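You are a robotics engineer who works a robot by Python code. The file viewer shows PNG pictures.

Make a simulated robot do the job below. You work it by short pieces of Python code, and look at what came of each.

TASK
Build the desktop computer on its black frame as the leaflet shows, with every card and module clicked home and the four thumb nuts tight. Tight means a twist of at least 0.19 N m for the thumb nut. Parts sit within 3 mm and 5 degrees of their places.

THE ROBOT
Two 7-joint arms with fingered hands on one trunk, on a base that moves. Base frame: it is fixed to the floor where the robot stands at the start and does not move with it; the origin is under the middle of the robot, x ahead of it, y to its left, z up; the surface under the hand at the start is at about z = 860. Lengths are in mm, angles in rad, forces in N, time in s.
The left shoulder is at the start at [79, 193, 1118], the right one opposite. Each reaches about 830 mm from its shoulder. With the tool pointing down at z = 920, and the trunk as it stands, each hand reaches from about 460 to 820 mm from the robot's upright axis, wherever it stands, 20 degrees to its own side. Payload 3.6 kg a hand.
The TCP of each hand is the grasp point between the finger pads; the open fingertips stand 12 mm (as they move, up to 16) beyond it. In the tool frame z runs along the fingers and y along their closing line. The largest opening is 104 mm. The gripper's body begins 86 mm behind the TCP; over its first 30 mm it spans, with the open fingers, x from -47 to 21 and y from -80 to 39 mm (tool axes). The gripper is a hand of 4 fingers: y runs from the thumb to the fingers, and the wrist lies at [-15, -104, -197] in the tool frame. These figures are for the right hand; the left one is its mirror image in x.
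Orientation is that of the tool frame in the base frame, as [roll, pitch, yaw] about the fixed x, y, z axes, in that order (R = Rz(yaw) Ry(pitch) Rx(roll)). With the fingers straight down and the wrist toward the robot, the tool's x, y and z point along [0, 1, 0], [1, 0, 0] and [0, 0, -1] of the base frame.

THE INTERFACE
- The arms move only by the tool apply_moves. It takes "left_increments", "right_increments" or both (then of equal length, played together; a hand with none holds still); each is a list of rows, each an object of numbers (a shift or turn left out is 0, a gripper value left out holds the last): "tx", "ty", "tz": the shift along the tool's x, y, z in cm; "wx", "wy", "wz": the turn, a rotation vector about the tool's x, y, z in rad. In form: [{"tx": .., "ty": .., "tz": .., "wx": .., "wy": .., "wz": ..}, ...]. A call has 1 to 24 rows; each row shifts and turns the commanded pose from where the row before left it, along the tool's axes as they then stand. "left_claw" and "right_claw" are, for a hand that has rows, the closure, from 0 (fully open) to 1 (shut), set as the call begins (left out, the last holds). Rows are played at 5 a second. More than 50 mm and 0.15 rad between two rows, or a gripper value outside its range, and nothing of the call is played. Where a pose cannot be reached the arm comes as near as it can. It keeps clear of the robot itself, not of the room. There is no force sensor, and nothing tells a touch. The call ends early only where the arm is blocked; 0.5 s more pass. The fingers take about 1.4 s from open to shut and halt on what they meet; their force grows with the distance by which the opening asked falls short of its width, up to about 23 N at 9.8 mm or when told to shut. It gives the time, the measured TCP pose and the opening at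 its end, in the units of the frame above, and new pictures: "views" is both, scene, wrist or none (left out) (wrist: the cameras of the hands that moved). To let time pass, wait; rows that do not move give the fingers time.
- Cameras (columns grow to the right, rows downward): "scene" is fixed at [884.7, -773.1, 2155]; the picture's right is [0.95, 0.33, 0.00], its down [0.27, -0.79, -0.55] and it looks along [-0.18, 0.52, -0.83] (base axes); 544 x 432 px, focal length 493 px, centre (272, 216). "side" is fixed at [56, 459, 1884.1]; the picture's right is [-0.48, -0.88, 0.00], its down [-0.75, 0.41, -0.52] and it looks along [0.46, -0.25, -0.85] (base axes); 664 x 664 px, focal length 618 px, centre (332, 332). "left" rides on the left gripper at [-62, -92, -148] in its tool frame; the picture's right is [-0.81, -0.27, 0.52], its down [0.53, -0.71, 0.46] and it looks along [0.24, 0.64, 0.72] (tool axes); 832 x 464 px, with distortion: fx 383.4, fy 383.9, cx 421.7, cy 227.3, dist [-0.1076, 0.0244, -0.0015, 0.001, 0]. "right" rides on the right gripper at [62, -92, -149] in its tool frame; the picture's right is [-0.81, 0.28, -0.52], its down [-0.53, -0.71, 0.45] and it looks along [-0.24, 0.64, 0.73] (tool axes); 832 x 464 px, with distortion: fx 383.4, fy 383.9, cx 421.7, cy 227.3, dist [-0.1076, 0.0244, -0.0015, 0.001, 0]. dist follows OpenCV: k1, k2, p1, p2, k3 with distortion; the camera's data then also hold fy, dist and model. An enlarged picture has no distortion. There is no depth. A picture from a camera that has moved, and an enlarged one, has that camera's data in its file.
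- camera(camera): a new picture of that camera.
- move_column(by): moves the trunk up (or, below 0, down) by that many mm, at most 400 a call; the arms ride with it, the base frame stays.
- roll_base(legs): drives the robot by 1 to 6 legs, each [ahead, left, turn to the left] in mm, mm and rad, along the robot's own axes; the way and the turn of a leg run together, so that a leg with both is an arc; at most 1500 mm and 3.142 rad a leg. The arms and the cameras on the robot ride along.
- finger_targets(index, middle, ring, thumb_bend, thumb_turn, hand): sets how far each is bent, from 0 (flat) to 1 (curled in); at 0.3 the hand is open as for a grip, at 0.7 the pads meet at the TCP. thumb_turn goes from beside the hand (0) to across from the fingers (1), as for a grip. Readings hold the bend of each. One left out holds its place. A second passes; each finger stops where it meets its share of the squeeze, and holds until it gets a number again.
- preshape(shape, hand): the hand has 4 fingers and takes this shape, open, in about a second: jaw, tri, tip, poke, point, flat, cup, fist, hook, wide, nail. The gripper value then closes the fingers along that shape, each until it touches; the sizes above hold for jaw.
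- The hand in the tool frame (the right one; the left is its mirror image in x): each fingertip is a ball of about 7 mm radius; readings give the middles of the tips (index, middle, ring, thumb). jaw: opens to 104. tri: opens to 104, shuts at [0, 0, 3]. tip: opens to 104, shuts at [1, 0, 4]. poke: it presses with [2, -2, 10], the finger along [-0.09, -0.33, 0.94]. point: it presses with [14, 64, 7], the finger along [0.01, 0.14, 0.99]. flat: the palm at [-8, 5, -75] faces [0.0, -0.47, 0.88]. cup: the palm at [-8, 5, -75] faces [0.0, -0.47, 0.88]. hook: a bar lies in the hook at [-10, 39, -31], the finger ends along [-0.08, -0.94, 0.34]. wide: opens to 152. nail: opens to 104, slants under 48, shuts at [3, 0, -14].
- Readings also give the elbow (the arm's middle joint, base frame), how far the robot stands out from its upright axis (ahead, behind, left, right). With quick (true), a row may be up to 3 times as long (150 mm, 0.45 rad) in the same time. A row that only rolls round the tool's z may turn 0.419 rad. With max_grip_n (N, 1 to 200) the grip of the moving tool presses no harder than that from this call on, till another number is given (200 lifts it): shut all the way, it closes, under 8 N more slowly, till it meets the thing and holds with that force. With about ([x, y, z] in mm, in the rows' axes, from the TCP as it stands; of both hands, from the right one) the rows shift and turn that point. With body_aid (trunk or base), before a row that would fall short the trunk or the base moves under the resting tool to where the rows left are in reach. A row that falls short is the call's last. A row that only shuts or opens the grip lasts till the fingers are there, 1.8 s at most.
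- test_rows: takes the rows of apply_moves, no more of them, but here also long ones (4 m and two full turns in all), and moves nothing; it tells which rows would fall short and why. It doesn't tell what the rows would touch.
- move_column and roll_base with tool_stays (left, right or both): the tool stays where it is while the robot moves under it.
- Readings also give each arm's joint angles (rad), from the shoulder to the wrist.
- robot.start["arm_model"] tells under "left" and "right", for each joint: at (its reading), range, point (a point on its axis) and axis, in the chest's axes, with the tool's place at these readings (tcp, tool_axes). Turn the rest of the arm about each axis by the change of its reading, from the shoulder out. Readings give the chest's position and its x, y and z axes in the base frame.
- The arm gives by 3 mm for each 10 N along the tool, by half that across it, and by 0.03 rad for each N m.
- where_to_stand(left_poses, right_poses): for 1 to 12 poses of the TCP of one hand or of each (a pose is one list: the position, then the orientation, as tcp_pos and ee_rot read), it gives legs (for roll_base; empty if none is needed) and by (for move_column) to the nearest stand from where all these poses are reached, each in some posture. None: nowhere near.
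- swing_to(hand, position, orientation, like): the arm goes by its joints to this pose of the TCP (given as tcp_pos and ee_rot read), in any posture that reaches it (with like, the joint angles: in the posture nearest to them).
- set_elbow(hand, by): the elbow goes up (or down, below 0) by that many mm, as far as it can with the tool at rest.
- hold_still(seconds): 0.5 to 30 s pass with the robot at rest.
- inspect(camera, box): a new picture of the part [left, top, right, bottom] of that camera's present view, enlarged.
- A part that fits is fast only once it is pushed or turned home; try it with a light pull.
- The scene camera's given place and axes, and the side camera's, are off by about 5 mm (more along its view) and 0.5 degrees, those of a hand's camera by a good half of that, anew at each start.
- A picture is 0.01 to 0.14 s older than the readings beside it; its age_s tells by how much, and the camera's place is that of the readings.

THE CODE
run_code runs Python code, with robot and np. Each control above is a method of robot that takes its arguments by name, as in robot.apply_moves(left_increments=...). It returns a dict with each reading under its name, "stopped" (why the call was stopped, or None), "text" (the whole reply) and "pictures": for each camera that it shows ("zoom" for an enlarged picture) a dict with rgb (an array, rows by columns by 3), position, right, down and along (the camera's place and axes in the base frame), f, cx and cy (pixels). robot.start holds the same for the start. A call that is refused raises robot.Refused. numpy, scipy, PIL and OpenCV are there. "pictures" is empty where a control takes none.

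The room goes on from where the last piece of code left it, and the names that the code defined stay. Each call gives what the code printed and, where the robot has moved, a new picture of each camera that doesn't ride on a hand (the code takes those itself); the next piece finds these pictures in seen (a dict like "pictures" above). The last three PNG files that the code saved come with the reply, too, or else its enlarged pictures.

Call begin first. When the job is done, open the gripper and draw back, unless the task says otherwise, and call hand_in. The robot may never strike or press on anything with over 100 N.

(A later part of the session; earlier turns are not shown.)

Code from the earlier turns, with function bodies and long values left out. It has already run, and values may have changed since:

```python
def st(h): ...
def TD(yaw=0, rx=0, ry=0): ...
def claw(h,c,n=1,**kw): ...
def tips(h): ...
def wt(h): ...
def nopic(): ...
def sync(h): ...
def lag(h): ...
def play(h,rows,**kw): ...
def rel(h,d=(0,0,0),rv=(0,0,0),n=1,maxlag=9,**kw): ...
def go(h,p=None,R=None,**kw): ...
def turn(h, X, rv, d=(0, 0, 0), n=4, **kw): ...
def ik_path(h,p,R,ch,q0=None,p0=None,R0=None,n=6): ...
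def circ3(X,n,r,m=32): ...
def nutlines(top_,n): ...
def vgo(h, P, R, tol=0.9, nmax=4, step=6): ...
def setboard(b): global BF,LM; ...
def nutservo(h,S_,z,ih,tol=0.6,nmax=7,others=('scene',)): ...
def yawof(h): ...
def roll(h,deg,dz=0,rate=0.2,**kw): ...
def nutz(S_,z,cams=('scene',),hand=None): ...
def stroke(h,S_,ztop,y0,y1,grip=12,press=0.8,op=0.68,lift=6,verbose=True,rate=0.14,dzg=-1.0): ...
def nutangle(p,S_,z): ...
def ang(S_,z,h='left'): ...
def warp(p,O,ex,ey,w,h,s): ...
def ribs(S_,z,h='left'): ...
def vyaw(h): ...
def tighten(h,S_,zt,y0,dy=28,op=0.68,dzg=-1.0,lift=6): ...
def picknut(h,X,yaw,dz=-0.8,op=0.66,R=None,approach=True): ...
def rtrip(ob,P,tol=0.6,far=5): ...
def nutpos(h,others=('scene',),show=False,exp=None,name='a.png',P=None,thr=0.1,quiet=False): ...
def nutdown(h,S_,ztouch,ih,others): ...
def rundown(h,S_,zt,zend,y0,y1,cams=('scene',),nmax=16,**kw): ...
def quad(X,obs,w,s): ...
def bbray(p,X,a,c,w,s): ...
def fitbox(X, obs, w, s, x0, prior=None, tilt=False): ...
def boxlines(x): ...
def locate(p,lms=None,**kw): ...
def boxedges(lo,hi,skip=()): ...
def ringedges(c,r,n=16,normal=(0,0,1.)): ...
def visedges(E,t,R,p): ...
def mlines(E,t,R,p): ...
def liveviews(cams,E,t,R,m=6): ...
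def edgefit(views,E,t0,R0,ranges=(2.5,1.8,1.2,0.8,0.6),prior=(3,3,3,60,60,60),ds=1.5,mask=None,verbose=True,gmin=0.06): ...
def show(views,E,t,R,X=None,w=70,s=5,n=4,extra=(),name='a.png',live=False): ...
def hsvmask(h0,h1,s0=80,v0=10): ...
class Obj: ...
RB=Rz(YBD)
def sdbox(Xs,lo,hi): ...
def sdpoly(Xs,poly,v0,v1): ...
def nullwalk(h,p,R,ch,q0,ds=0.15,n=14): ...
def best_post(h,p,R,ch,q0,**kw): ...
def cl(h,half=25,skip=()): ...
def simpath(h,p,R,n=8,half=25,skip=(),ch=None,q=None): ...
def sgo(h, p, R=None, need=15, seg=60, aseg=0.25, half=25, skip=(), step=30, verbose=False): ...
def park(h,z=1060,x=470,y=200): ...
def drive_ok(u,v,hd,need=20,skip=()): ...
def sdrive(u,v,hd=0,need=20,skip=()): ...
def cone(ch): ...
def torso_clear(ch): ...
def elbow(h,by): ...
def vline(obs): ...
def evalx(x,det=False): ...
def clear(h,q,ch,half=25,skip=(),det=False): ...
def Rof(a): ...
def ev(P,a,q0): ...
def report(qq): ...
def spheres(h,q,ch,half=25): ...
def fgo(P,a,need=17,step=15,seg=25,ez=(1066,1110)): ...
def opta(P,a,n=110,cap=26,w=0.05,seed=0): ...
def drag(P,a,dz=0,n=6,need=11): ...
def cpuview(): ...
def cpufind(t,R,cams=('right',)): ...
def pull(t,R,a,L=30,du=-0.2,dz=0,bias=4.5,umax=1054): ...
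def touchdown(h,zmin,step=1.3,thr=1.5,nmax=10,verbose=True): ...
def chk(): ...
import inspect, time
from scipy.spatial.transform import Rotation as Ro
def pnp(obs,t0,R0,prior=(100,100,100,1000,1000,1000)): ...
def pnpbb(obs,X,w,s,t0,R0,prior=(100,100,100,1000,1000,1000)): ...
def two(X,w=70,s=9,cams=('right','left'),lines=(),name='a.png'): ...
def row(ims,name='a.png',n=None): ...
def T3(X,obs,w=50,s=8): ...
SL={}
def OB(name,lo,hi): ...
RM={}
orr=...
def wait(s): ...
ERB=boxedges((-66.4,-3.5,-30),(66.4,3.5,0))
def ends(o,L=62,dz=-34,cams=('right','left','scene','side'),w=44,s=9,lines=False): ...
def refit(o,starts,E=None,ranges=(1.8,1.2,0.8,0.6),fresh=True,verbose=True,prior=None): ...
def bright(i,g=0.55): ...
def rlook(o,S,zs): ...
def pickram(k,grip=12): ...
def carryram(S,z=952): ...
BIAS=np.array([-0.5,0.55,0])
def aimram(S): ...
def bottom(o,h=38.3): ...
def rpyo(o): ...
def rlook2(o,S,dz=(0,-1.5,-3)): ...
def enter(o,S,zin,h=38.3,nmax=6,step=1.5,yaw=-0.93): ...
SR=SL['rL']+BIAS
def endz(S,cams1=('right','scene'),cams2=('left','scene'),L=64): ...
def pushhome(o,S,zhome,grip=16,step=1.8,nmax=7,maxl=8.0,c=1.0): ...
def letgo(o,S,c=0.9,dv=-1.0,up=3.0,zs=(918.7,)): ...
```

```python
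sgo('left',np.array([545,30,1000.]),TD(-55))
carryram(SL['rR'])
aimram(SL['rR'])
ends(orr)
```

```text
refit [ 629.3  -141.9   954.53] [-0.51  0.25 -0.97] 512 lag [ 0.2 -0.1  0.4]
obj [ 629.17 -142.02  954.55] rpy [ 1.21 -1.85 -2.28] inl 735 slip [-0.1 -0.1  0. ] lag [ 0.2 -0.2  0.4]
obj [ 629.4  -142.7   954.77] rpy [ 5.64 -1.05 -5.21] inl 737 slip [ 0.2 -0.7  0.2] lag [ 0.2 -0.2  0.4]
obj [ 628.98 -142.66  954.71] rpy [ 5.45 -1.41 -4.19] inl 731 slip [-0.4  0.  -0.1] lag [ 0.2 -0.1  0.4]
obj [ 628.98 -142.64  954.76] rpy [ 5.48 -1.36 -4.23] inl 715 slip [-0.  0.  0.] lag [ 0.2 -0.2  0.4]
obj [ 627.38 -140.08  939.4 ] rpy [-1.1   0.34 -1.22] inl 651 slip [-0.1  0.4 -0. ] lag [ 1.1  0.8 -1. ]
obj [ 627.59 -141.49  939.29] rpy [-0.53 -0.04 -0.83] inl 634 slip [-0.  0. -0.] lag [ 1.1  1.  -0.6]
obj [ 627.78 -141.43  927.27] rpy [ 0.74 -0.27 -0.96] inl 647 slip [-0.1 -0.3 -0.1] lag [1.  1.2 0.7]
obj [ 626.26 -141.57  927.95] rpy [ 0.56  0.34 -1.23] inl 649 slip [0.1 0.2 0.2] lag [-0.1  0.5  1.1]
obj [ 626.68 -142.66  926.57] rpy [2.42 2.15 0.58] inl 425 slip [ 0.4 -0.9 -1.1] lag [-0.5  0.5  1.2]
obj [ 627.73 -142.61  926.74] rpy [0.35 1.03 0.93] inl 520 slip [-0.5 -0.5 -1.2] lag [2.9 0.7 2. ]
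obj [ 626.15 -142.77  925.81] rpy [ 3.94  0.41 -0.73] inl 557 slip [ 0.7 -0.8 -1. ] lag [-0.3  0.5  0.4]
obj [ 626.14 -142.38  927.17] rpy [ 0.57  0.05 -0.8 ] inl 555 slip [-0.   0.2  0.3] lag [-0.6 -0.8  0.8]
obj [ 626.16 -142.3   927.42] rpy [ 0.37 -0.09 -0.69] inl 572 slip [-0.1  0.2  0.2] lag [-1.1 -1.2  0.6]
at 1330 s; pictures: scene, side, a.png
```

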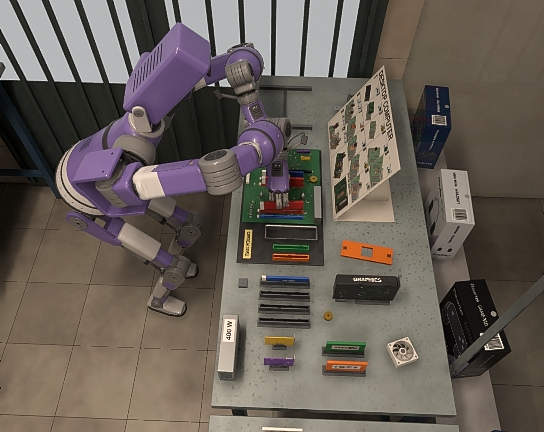

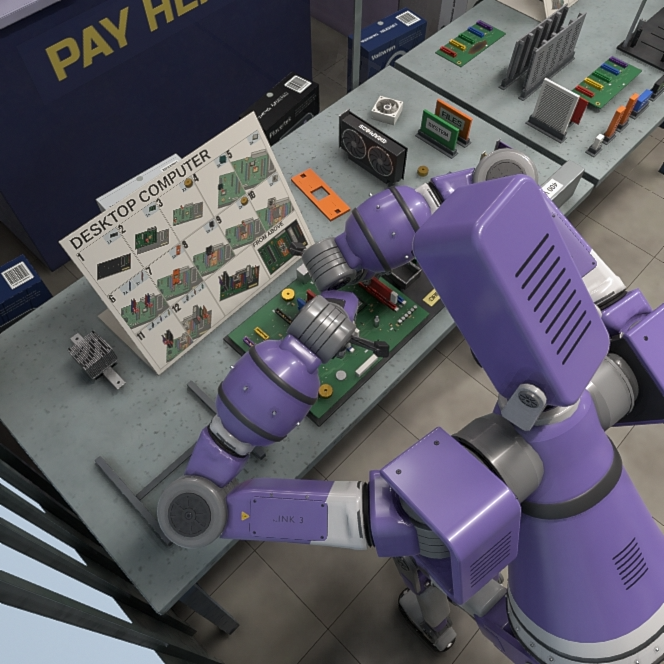

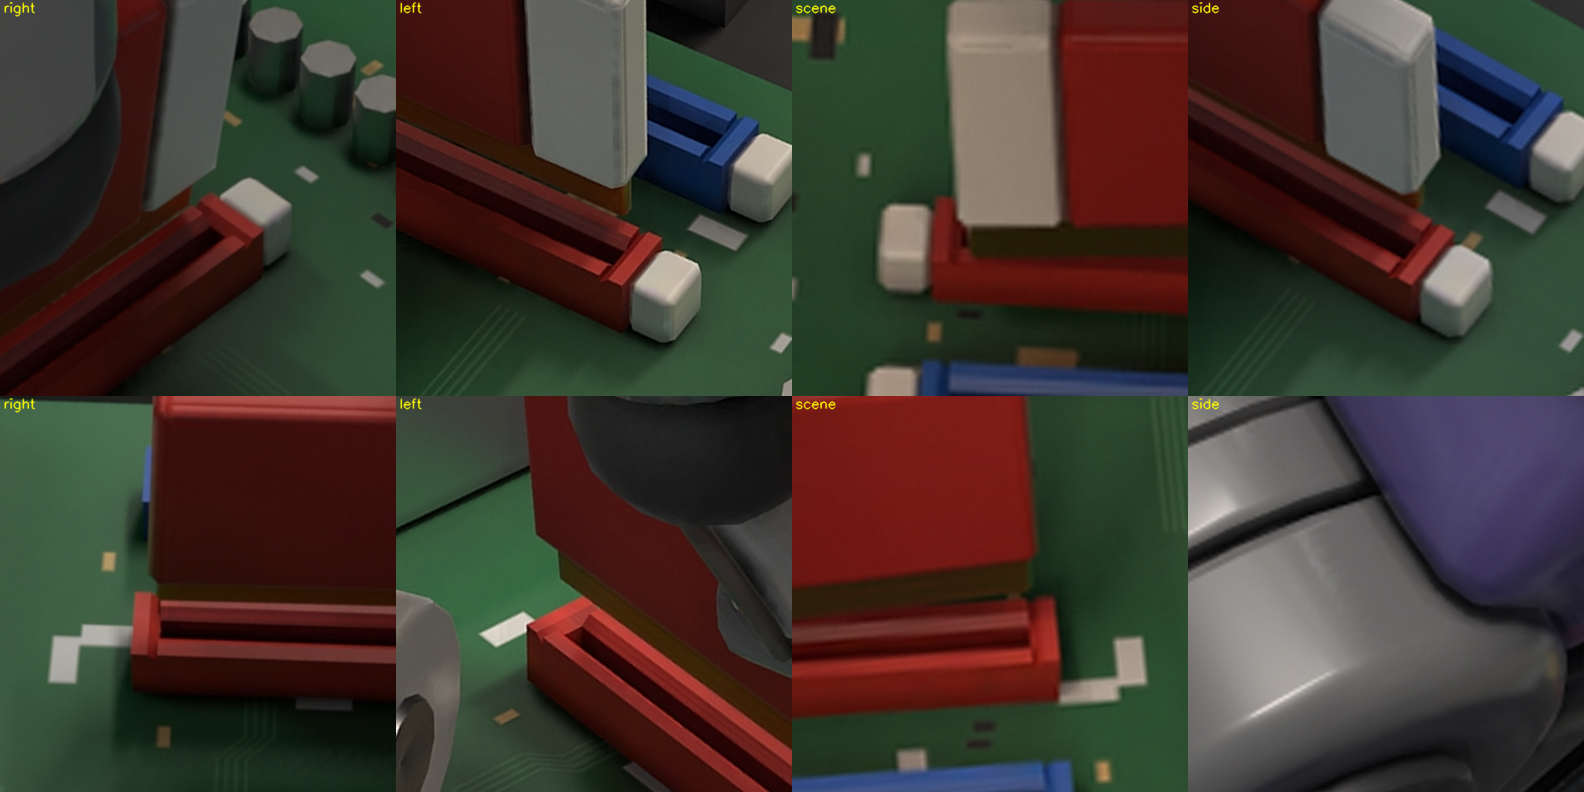

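```python
def wide(o,t=None,ys=(-3,0,3),ps=(-3,0,3),rs=(-5,0,5),R0=None,**kw):
    t=o.t if t is None else t; R0=RB if R0 is None else R0
    return refit(o,[(t,Ro.from_euler('xyz',[r,p,y],degrees=True).as_matrix()@R0) for y in ys for p in ps for r in rs],ranges=(2.5,1.8,1.2,0.8,0.6),**kw)
t0_=time.time(); wide(orr,orr.t+[0,0,1]); print(time.time()-t0_); st('right')
orr.show(dz=-15,w=160,sc=5,n=2)
```

```text
refit [ 625.9  -142.18  927.58] [ 2.06 -2.53  1.54] 622 lag [0. 0. 0.]
21.015394687652588
right uvz [ 625.2 -141.8  928.8] rpy [  0.9  -8.9 -89.8] w 3.9 q [ 2.57  0.04 -2.02  1.54  1.69 -1.92  2.72] elb [ 468. -243. 1199.]
at 1330 s; pictures: a.png
```

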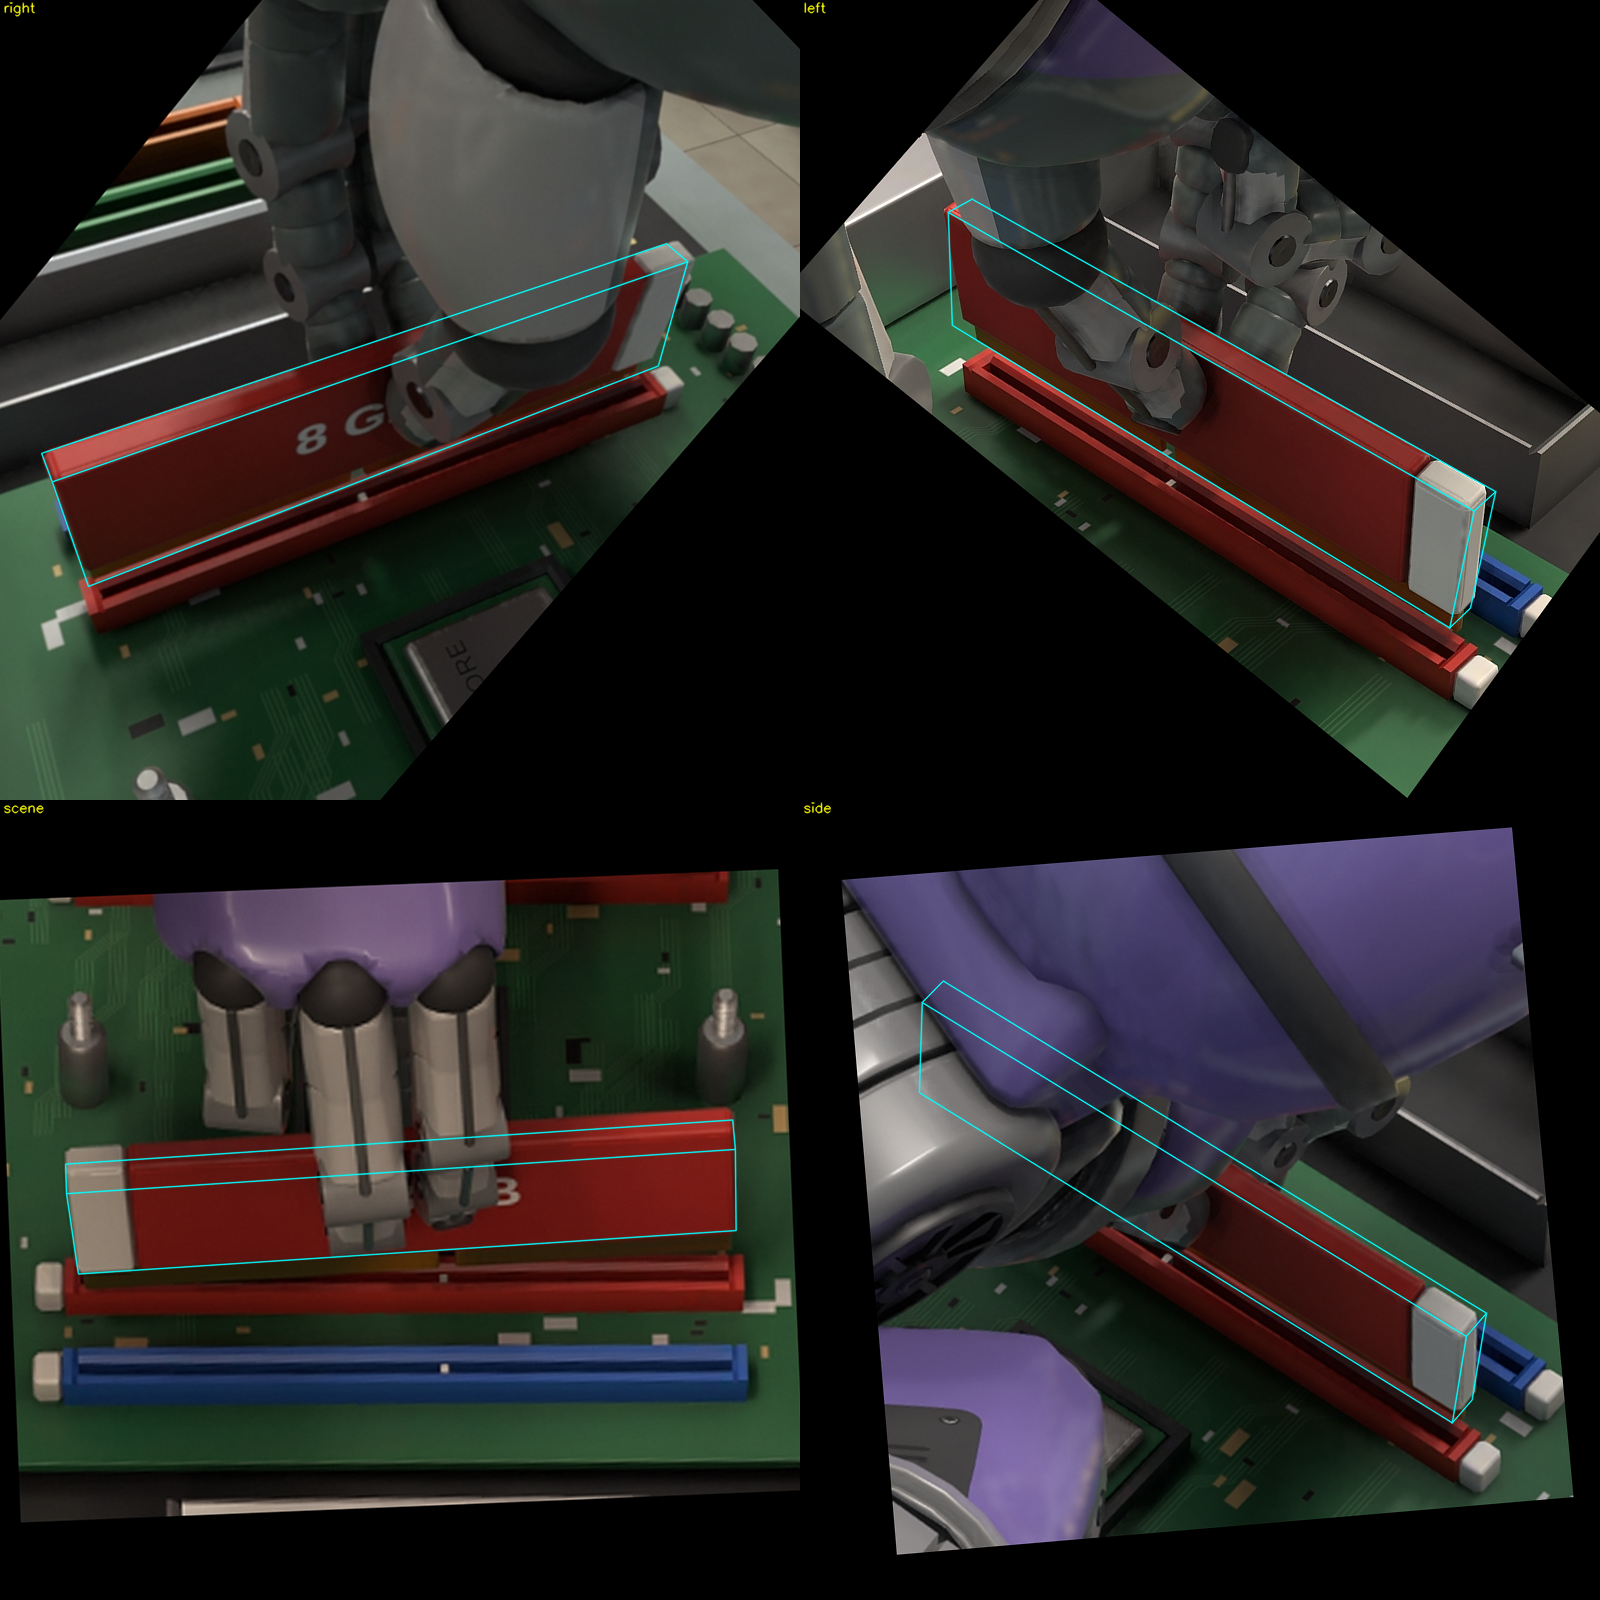

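```python
def E1(a,b,*ns): return (np.array(a,float),np.array(b,float),[np.array(n,float) for n in ns])
EWH=[E1((-54.3,s*3.5,-29),(-54.3,s*3.5,-1),(0,s,0),(0,s,0)) for s in (-1,1)]+[E1((-54.3,-3,0),(-54.3,3,0),(0,0,1),(0,0,1))]
ETB=[E1((x0,s*0.7,-38.2),(x1,s*0.7,-38.2),(0,s,0),(0,s,0)) for s in (-1,1) for x0,x1 in ((-64.5,5),(10,64.5))]
ERF=ERB+EWH+ETB
orr.E=ERF
refit(orr,[(np.array([626,v,z]),Ro.from_euler('xyz',[r,-2,1.5],degrees=True).as_matrix()) for r in (-8,-4) for v in (-141,-139.5) for z in (929,931)],ranges=(2.5,1.8,1.2,0.8,0.6))
orr.show(dz=-15,w=160,sc=5,n=2)
```

```text
refit [ 625.72 -139.89  929.46] [-5.73 -2.47  1.37] 934 lag [0. 0. 0.]
at 1330 s; pictures: a.png
```

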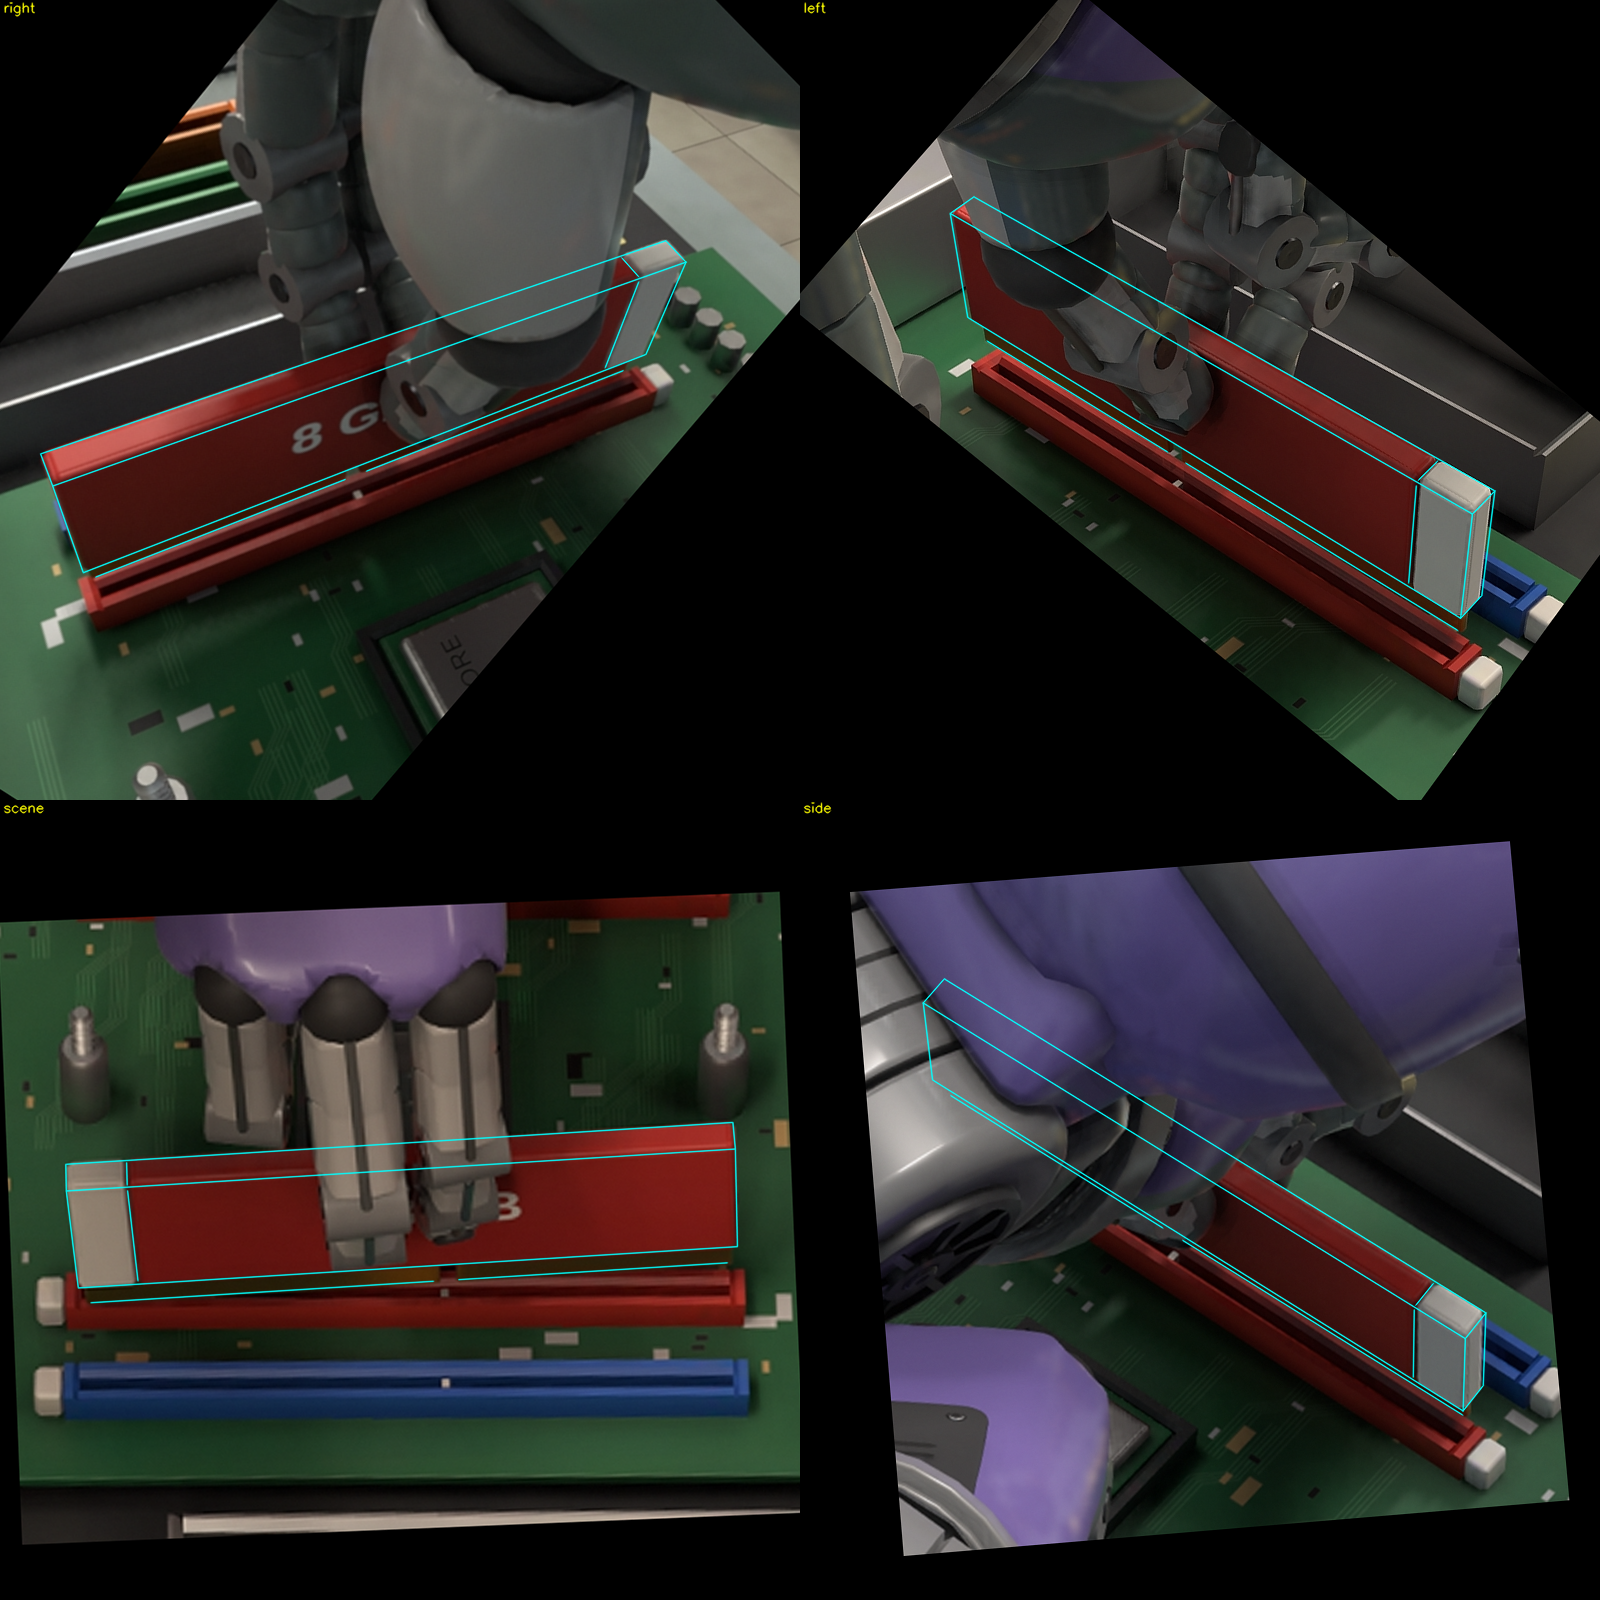

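```python
def lookm(o,good,verbose=True,da=(4,2,2.5)):
    o.look(verbose=False)
    t,R=o.t.copy(),o.R.copy()
    b=refit(o,[(t,R)],fresh=False,verbose=False)
    if b[2]<good:
        st_=[(t,R)]
        for ax in range(3):
            for s in (-1,1):
                rv=np.zeros(3); rv[ax]=s*np.radians(da[ax]); Q=Ro.from_rotvec(rv).as_matrix()
                c=t+R@np.array([0,0,-7.]); st_.append((c+Q@(t-c),Q@R))
        st_+=[(t+[0,s,z],R) for s,z in ((1.5,1.5),(-1.5,1.5),(1.5,-1.5),(-1.5,-1.5))]
        b=refit(o,st_,fresh=False,verbose=False,ranges=(2.5,1.8,1.2,0.8,0.6))
    if verbose: print('m',np.round(o.t,2),np.round(rpyo(o),2),b[2],'lag',np.round(lag(o.h),1))
    return b[2]
def servom(o,t,R,good,tol=0.45,atol=0.35,ztol=0.9,nmax=7,rtol=0.8,g=0.85):
    for i in range(nmax):
        d=t-o.t; rv=Ro.from_matrix(R@o.R.T).as_rotvec(); a=np.degrees(rv)
        if np.abs(d[:2]).max()<tol and abs(d[2])<ztol and np.abs(a[1:]).max()<atol and abs(a[0])<rtol: return True
        k=1 if i==0 else g
        o.move(k*d,rv=k*rv); lookm(o,good)
    return False
SR=SL['rR']+BIAS
t=SR.copy(); t[2]=930; servom(orr,t,RB,850,tol=1,atol=0.8,nmax=2)
t[2]=927.5; print(servom(orr,t,RB,850)); st('right')
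ends(orr)
```

```text
m [ 628.06 -142.47  928.66] [ 0.66  0.07 -2.49] 932 lag [ 0.9  1.7 -2.1]
m [ 626.97 -141.48  930.15] [-0.49 -0.06 -1.06] 928 lag [ 1.3  0.5 -0.4]
m [ 627.1  -141.41  928.22] [ 0.24 -0.12 -1.03] 1007 lag [ 0.5  0.8 -0. ]
True
right uvz [ 625.6 -142.7  927.6] rpy [ -1.5  -3.3 -90.7] w 3.9 q [ 2.55  0.1  -1.98  1.53  1.72 -1.89  2.67] elb [ 468. -260. 1197.]
at 1332 s; pictures: scene, side, a.png
```

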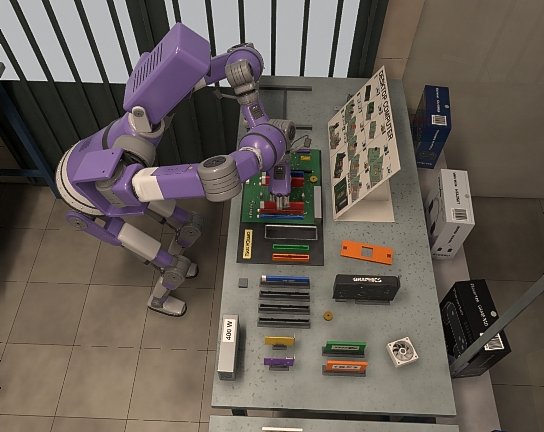

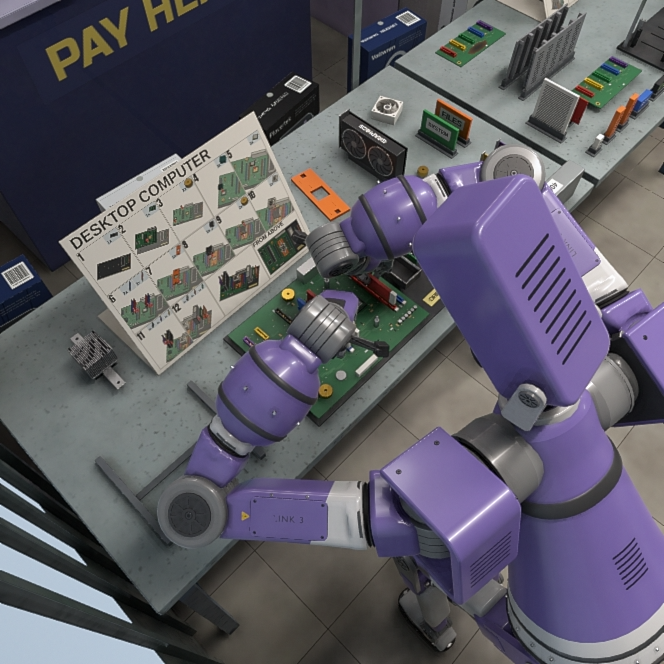

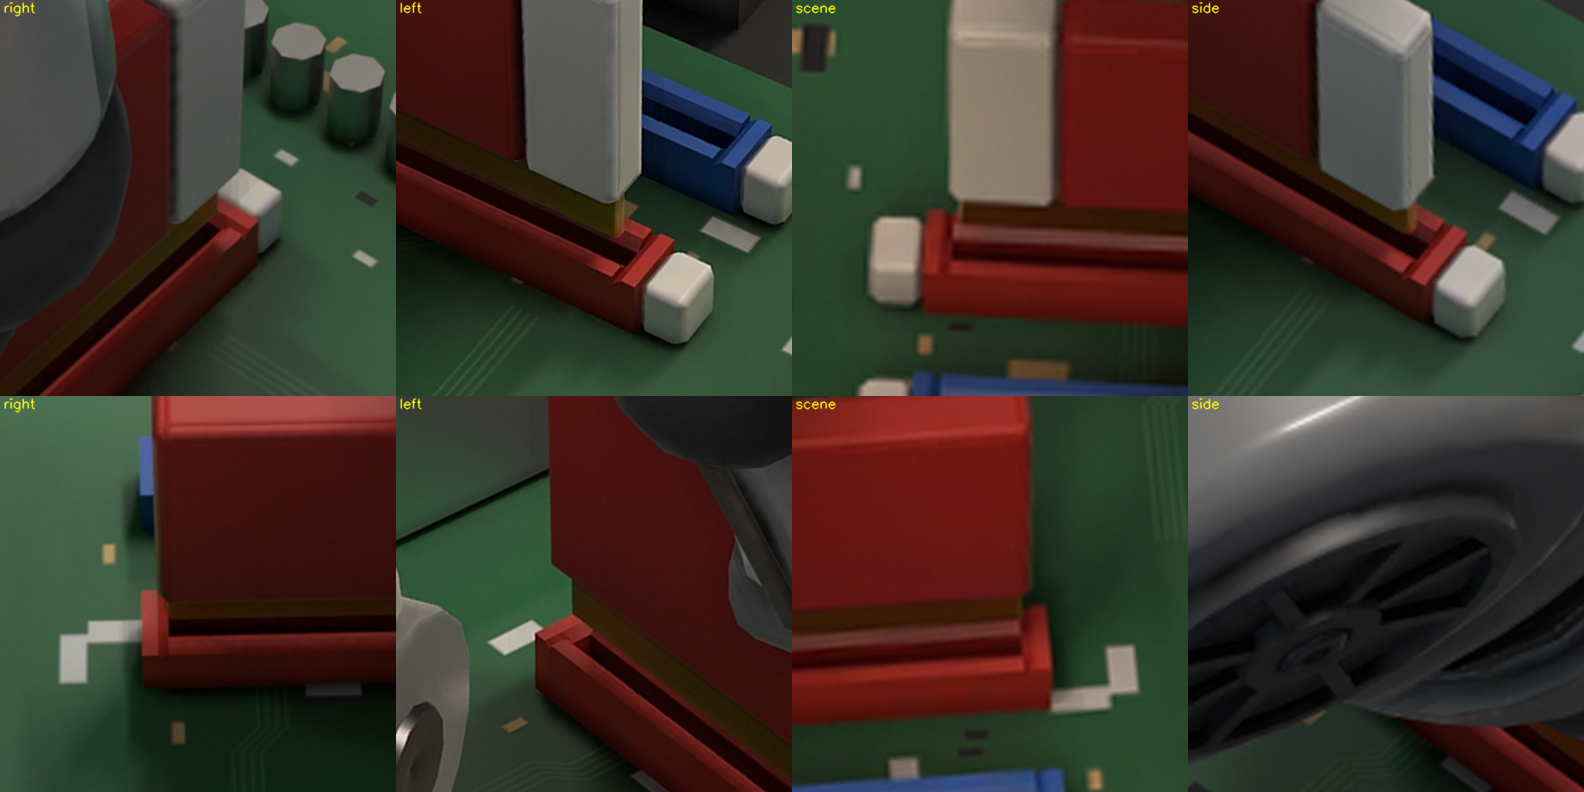

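```python
orr.E=ERB+EWH
SR=SL['rR']+np.array([-0.45,0.4,0])
enter(orr,SR,923.8)
endz(SL['rR'])
```

```text
e [-0.26 -0.75] yaw err 0.1 ends [928.1 928.4]
refit [ 626.96 -142.01  926.66] [ 0.42 -0.53 -0.86] 715 lag [ 0.1  0.4 -0.5]
   e [-0.39 -0.27] yaw err -0.07 ends [926.  927.3]
refit [ 626.67 -142.66  925.3 ] [ 1.38 -0.18 -1.05] 762 lag [ 0.3  0.3 -0.4]
   e [ 0.12 -0.26] yaw err 0.12 ends [925.1 925.5]
refit [ 626.86 -142.45  924.53] [ 0.89  0.16 -1.04] 748 lag [ 1.9  1.5 -0. ]
   e [ 0.16 -0.14] yaw err 0.11 ends [924.7 924.3]
refit [ 626.93 -142.4   924.01] [ 0.87  0.27 -1.09] 742 lag [-0.4  1.5  1.3]
   e [ 0.16 -0.19] yaw err 0.16 ends [924.3 923.7]
refit [ 626.71 -143.12  923.72] [ 2.04 -0.15 -1.11] 746 lag [ 0.5 -0.1  1.8]
   e [ 0.09 -0.24] yaw err 0.18 ends [923.5 923.9]
at 1335 s; pictures: scene, side, a.png
```

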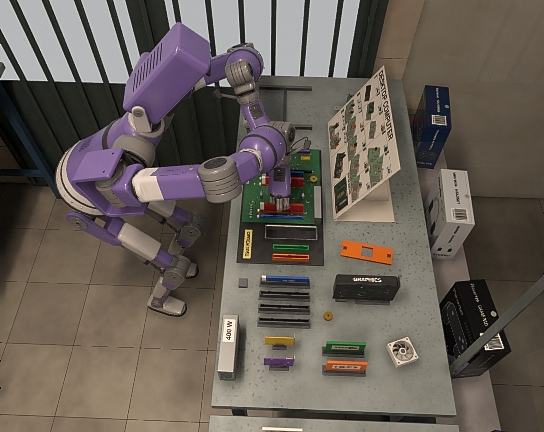

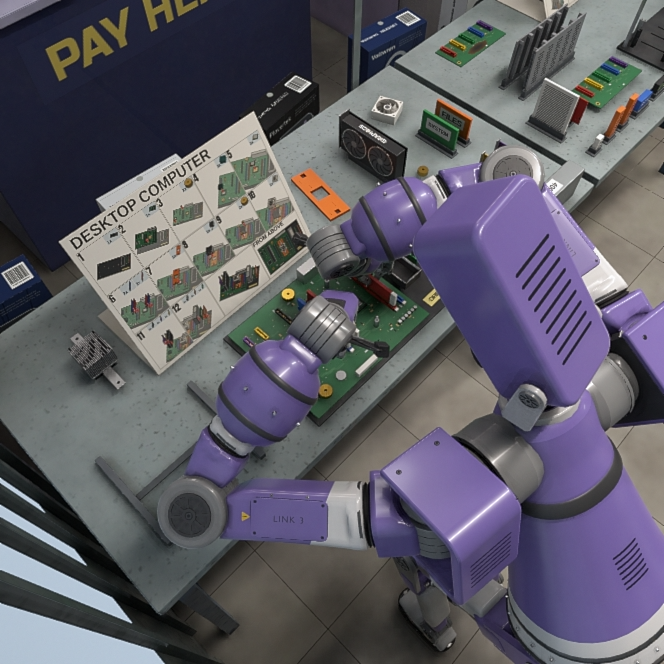

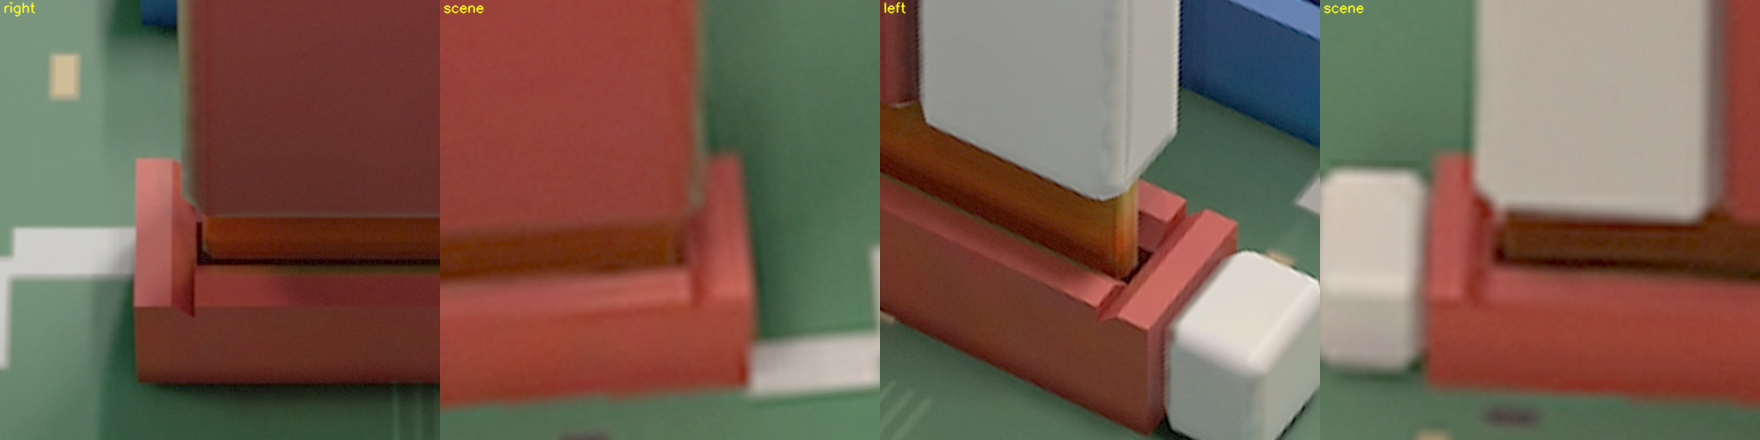

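```python
pushhome(orr,SR,918.7,nmax=6,maxl=8.0,step=1.7)
endz(SL['rR'])
```

```text
refit [ 626.65 -143.32  923.71] [ 2.48 -0.19 -1.12] 754 lag [ 0.7 -0.6  3.3]
    tcp-top -2.0
refit [ 626.37 -142.9   922.27] [ 1.24 -0.56 -1.29] 754 lag [ 1.5 -2.1  2.8]
    tcp-top -2.8
refit [ 626.6  -142.15  921.97] [ 0.15 -0.36 -1.08] 747 lag [-0.  -1.3  3.7]
    tcp-top -3.3
refit [ 626.54 -141.4   921.89] [-0.77 -0.63 -0.93] 750 lag [-0.2 -0.9  5.3]
    tcp-top -3.3
refit [ 626.99 -140.7   919.27] [-1.57  0.39 -0.98] 713 lag [0.6 0.2 4.4]
    tcp-top -3.3
refit [ 626.66 -141.53  918.51] [-0.42 -0.1  -1.01] 746 lag [0.3 1.2 4.8]
    tcp-top -3.8
at 1340 s; pictures: scene, side, a.png
```

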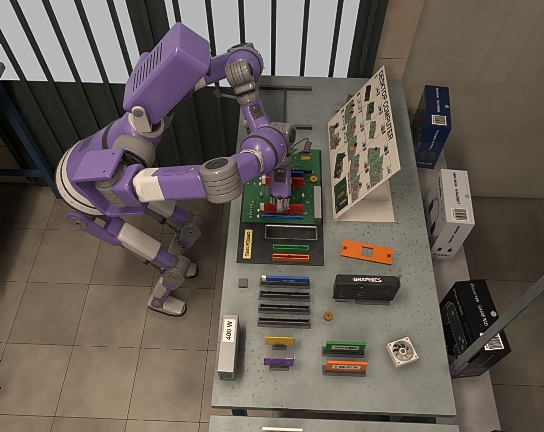

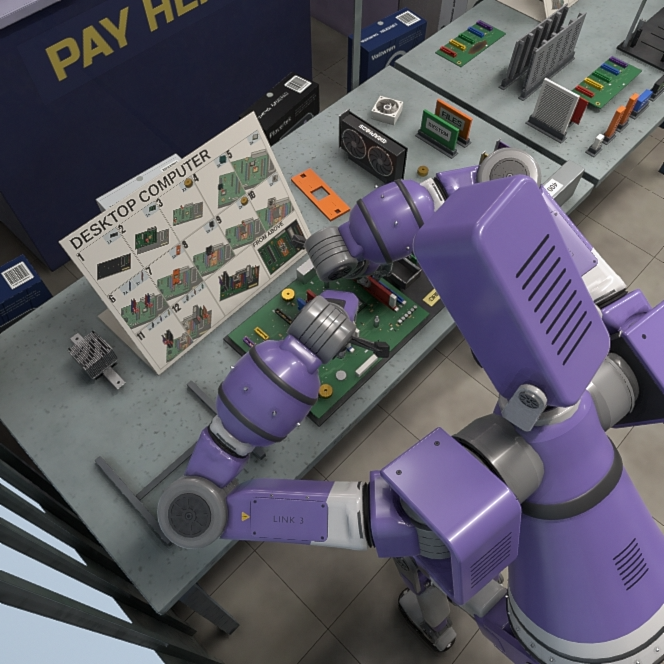

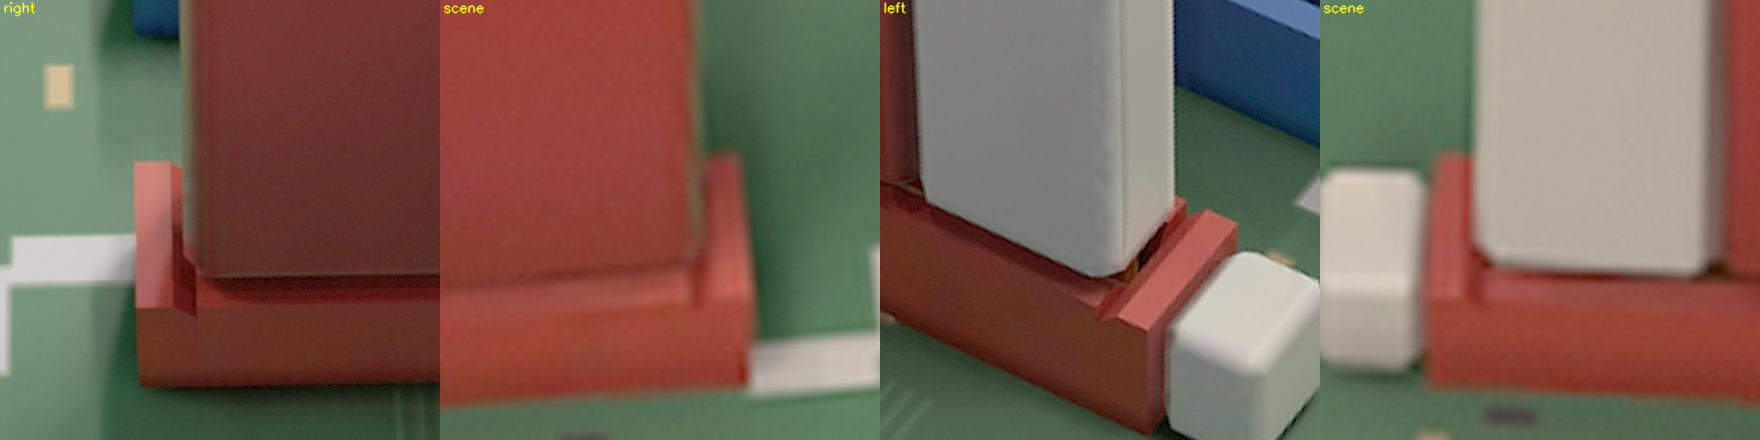

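```python
letgo(orr,SR,c=0.86,dv=0,up=3.5)
OB('ramR',(558,-147,880),(696,-137,919))
RM[0]=(np.array([639.3,-381.0,903.7]),RM[1][1])
i1=pickram(0)
orr.E=ERF
carryram(SL['bR'])
row(i1,name='b.png'); orr.show(dz=-15,w=160,sc=4,n=2)
```

```text
[  7.6  14.3   3.5  -9.4  14.3   4.   -0.2 -15.3   2.4]
refit [ 626.76 -142.02  918.72] [ 0.6  -0.13 -0.97] 766 lag [-0.9  1.2 -1.2]
fit [ 639.26 -380.49  902.42] rpy [-0.   -0.01 -0.82] [138, 177] inl 218
[ 641.491 -379.611  902.2  ]
[ 9.3  8.3  4.2 -8.3  9.6  4.6  0.  -8.1  2.7]
[-0.164  0.805 -0.1  ]
[-1.336  1.081 -0.2  ]
refit [ 624.78 -163.07  951.47] [ 1.41  1.   -0.28] 817 lag [ 0.4 -0.1 -0.2]
obj [ 624.95 -163.47  950.85] rpy [ 2.86  0.29 -0.87] inl 1070 slip [ 0.2 -0.4 -0.6] lag [ 0.3 -0.2 -0.2]
obj [ 624.81 -163.47  950.81] rpy [ 2.86  0.36 -0.32] inl 1056 slip [-0.1  0.  -0. ] lag [ 0.4 -0.1 -0.2]
obj [ 624.79 -163.54  950.76] rpy [ 2.92  0.27 -0.19] inl 1080 slip [-0.  -0.1 -0.1] lag [ 0.4 -0.1 -0.2]
at 1373 s; pictures: scene, side, b.png, a.png
```

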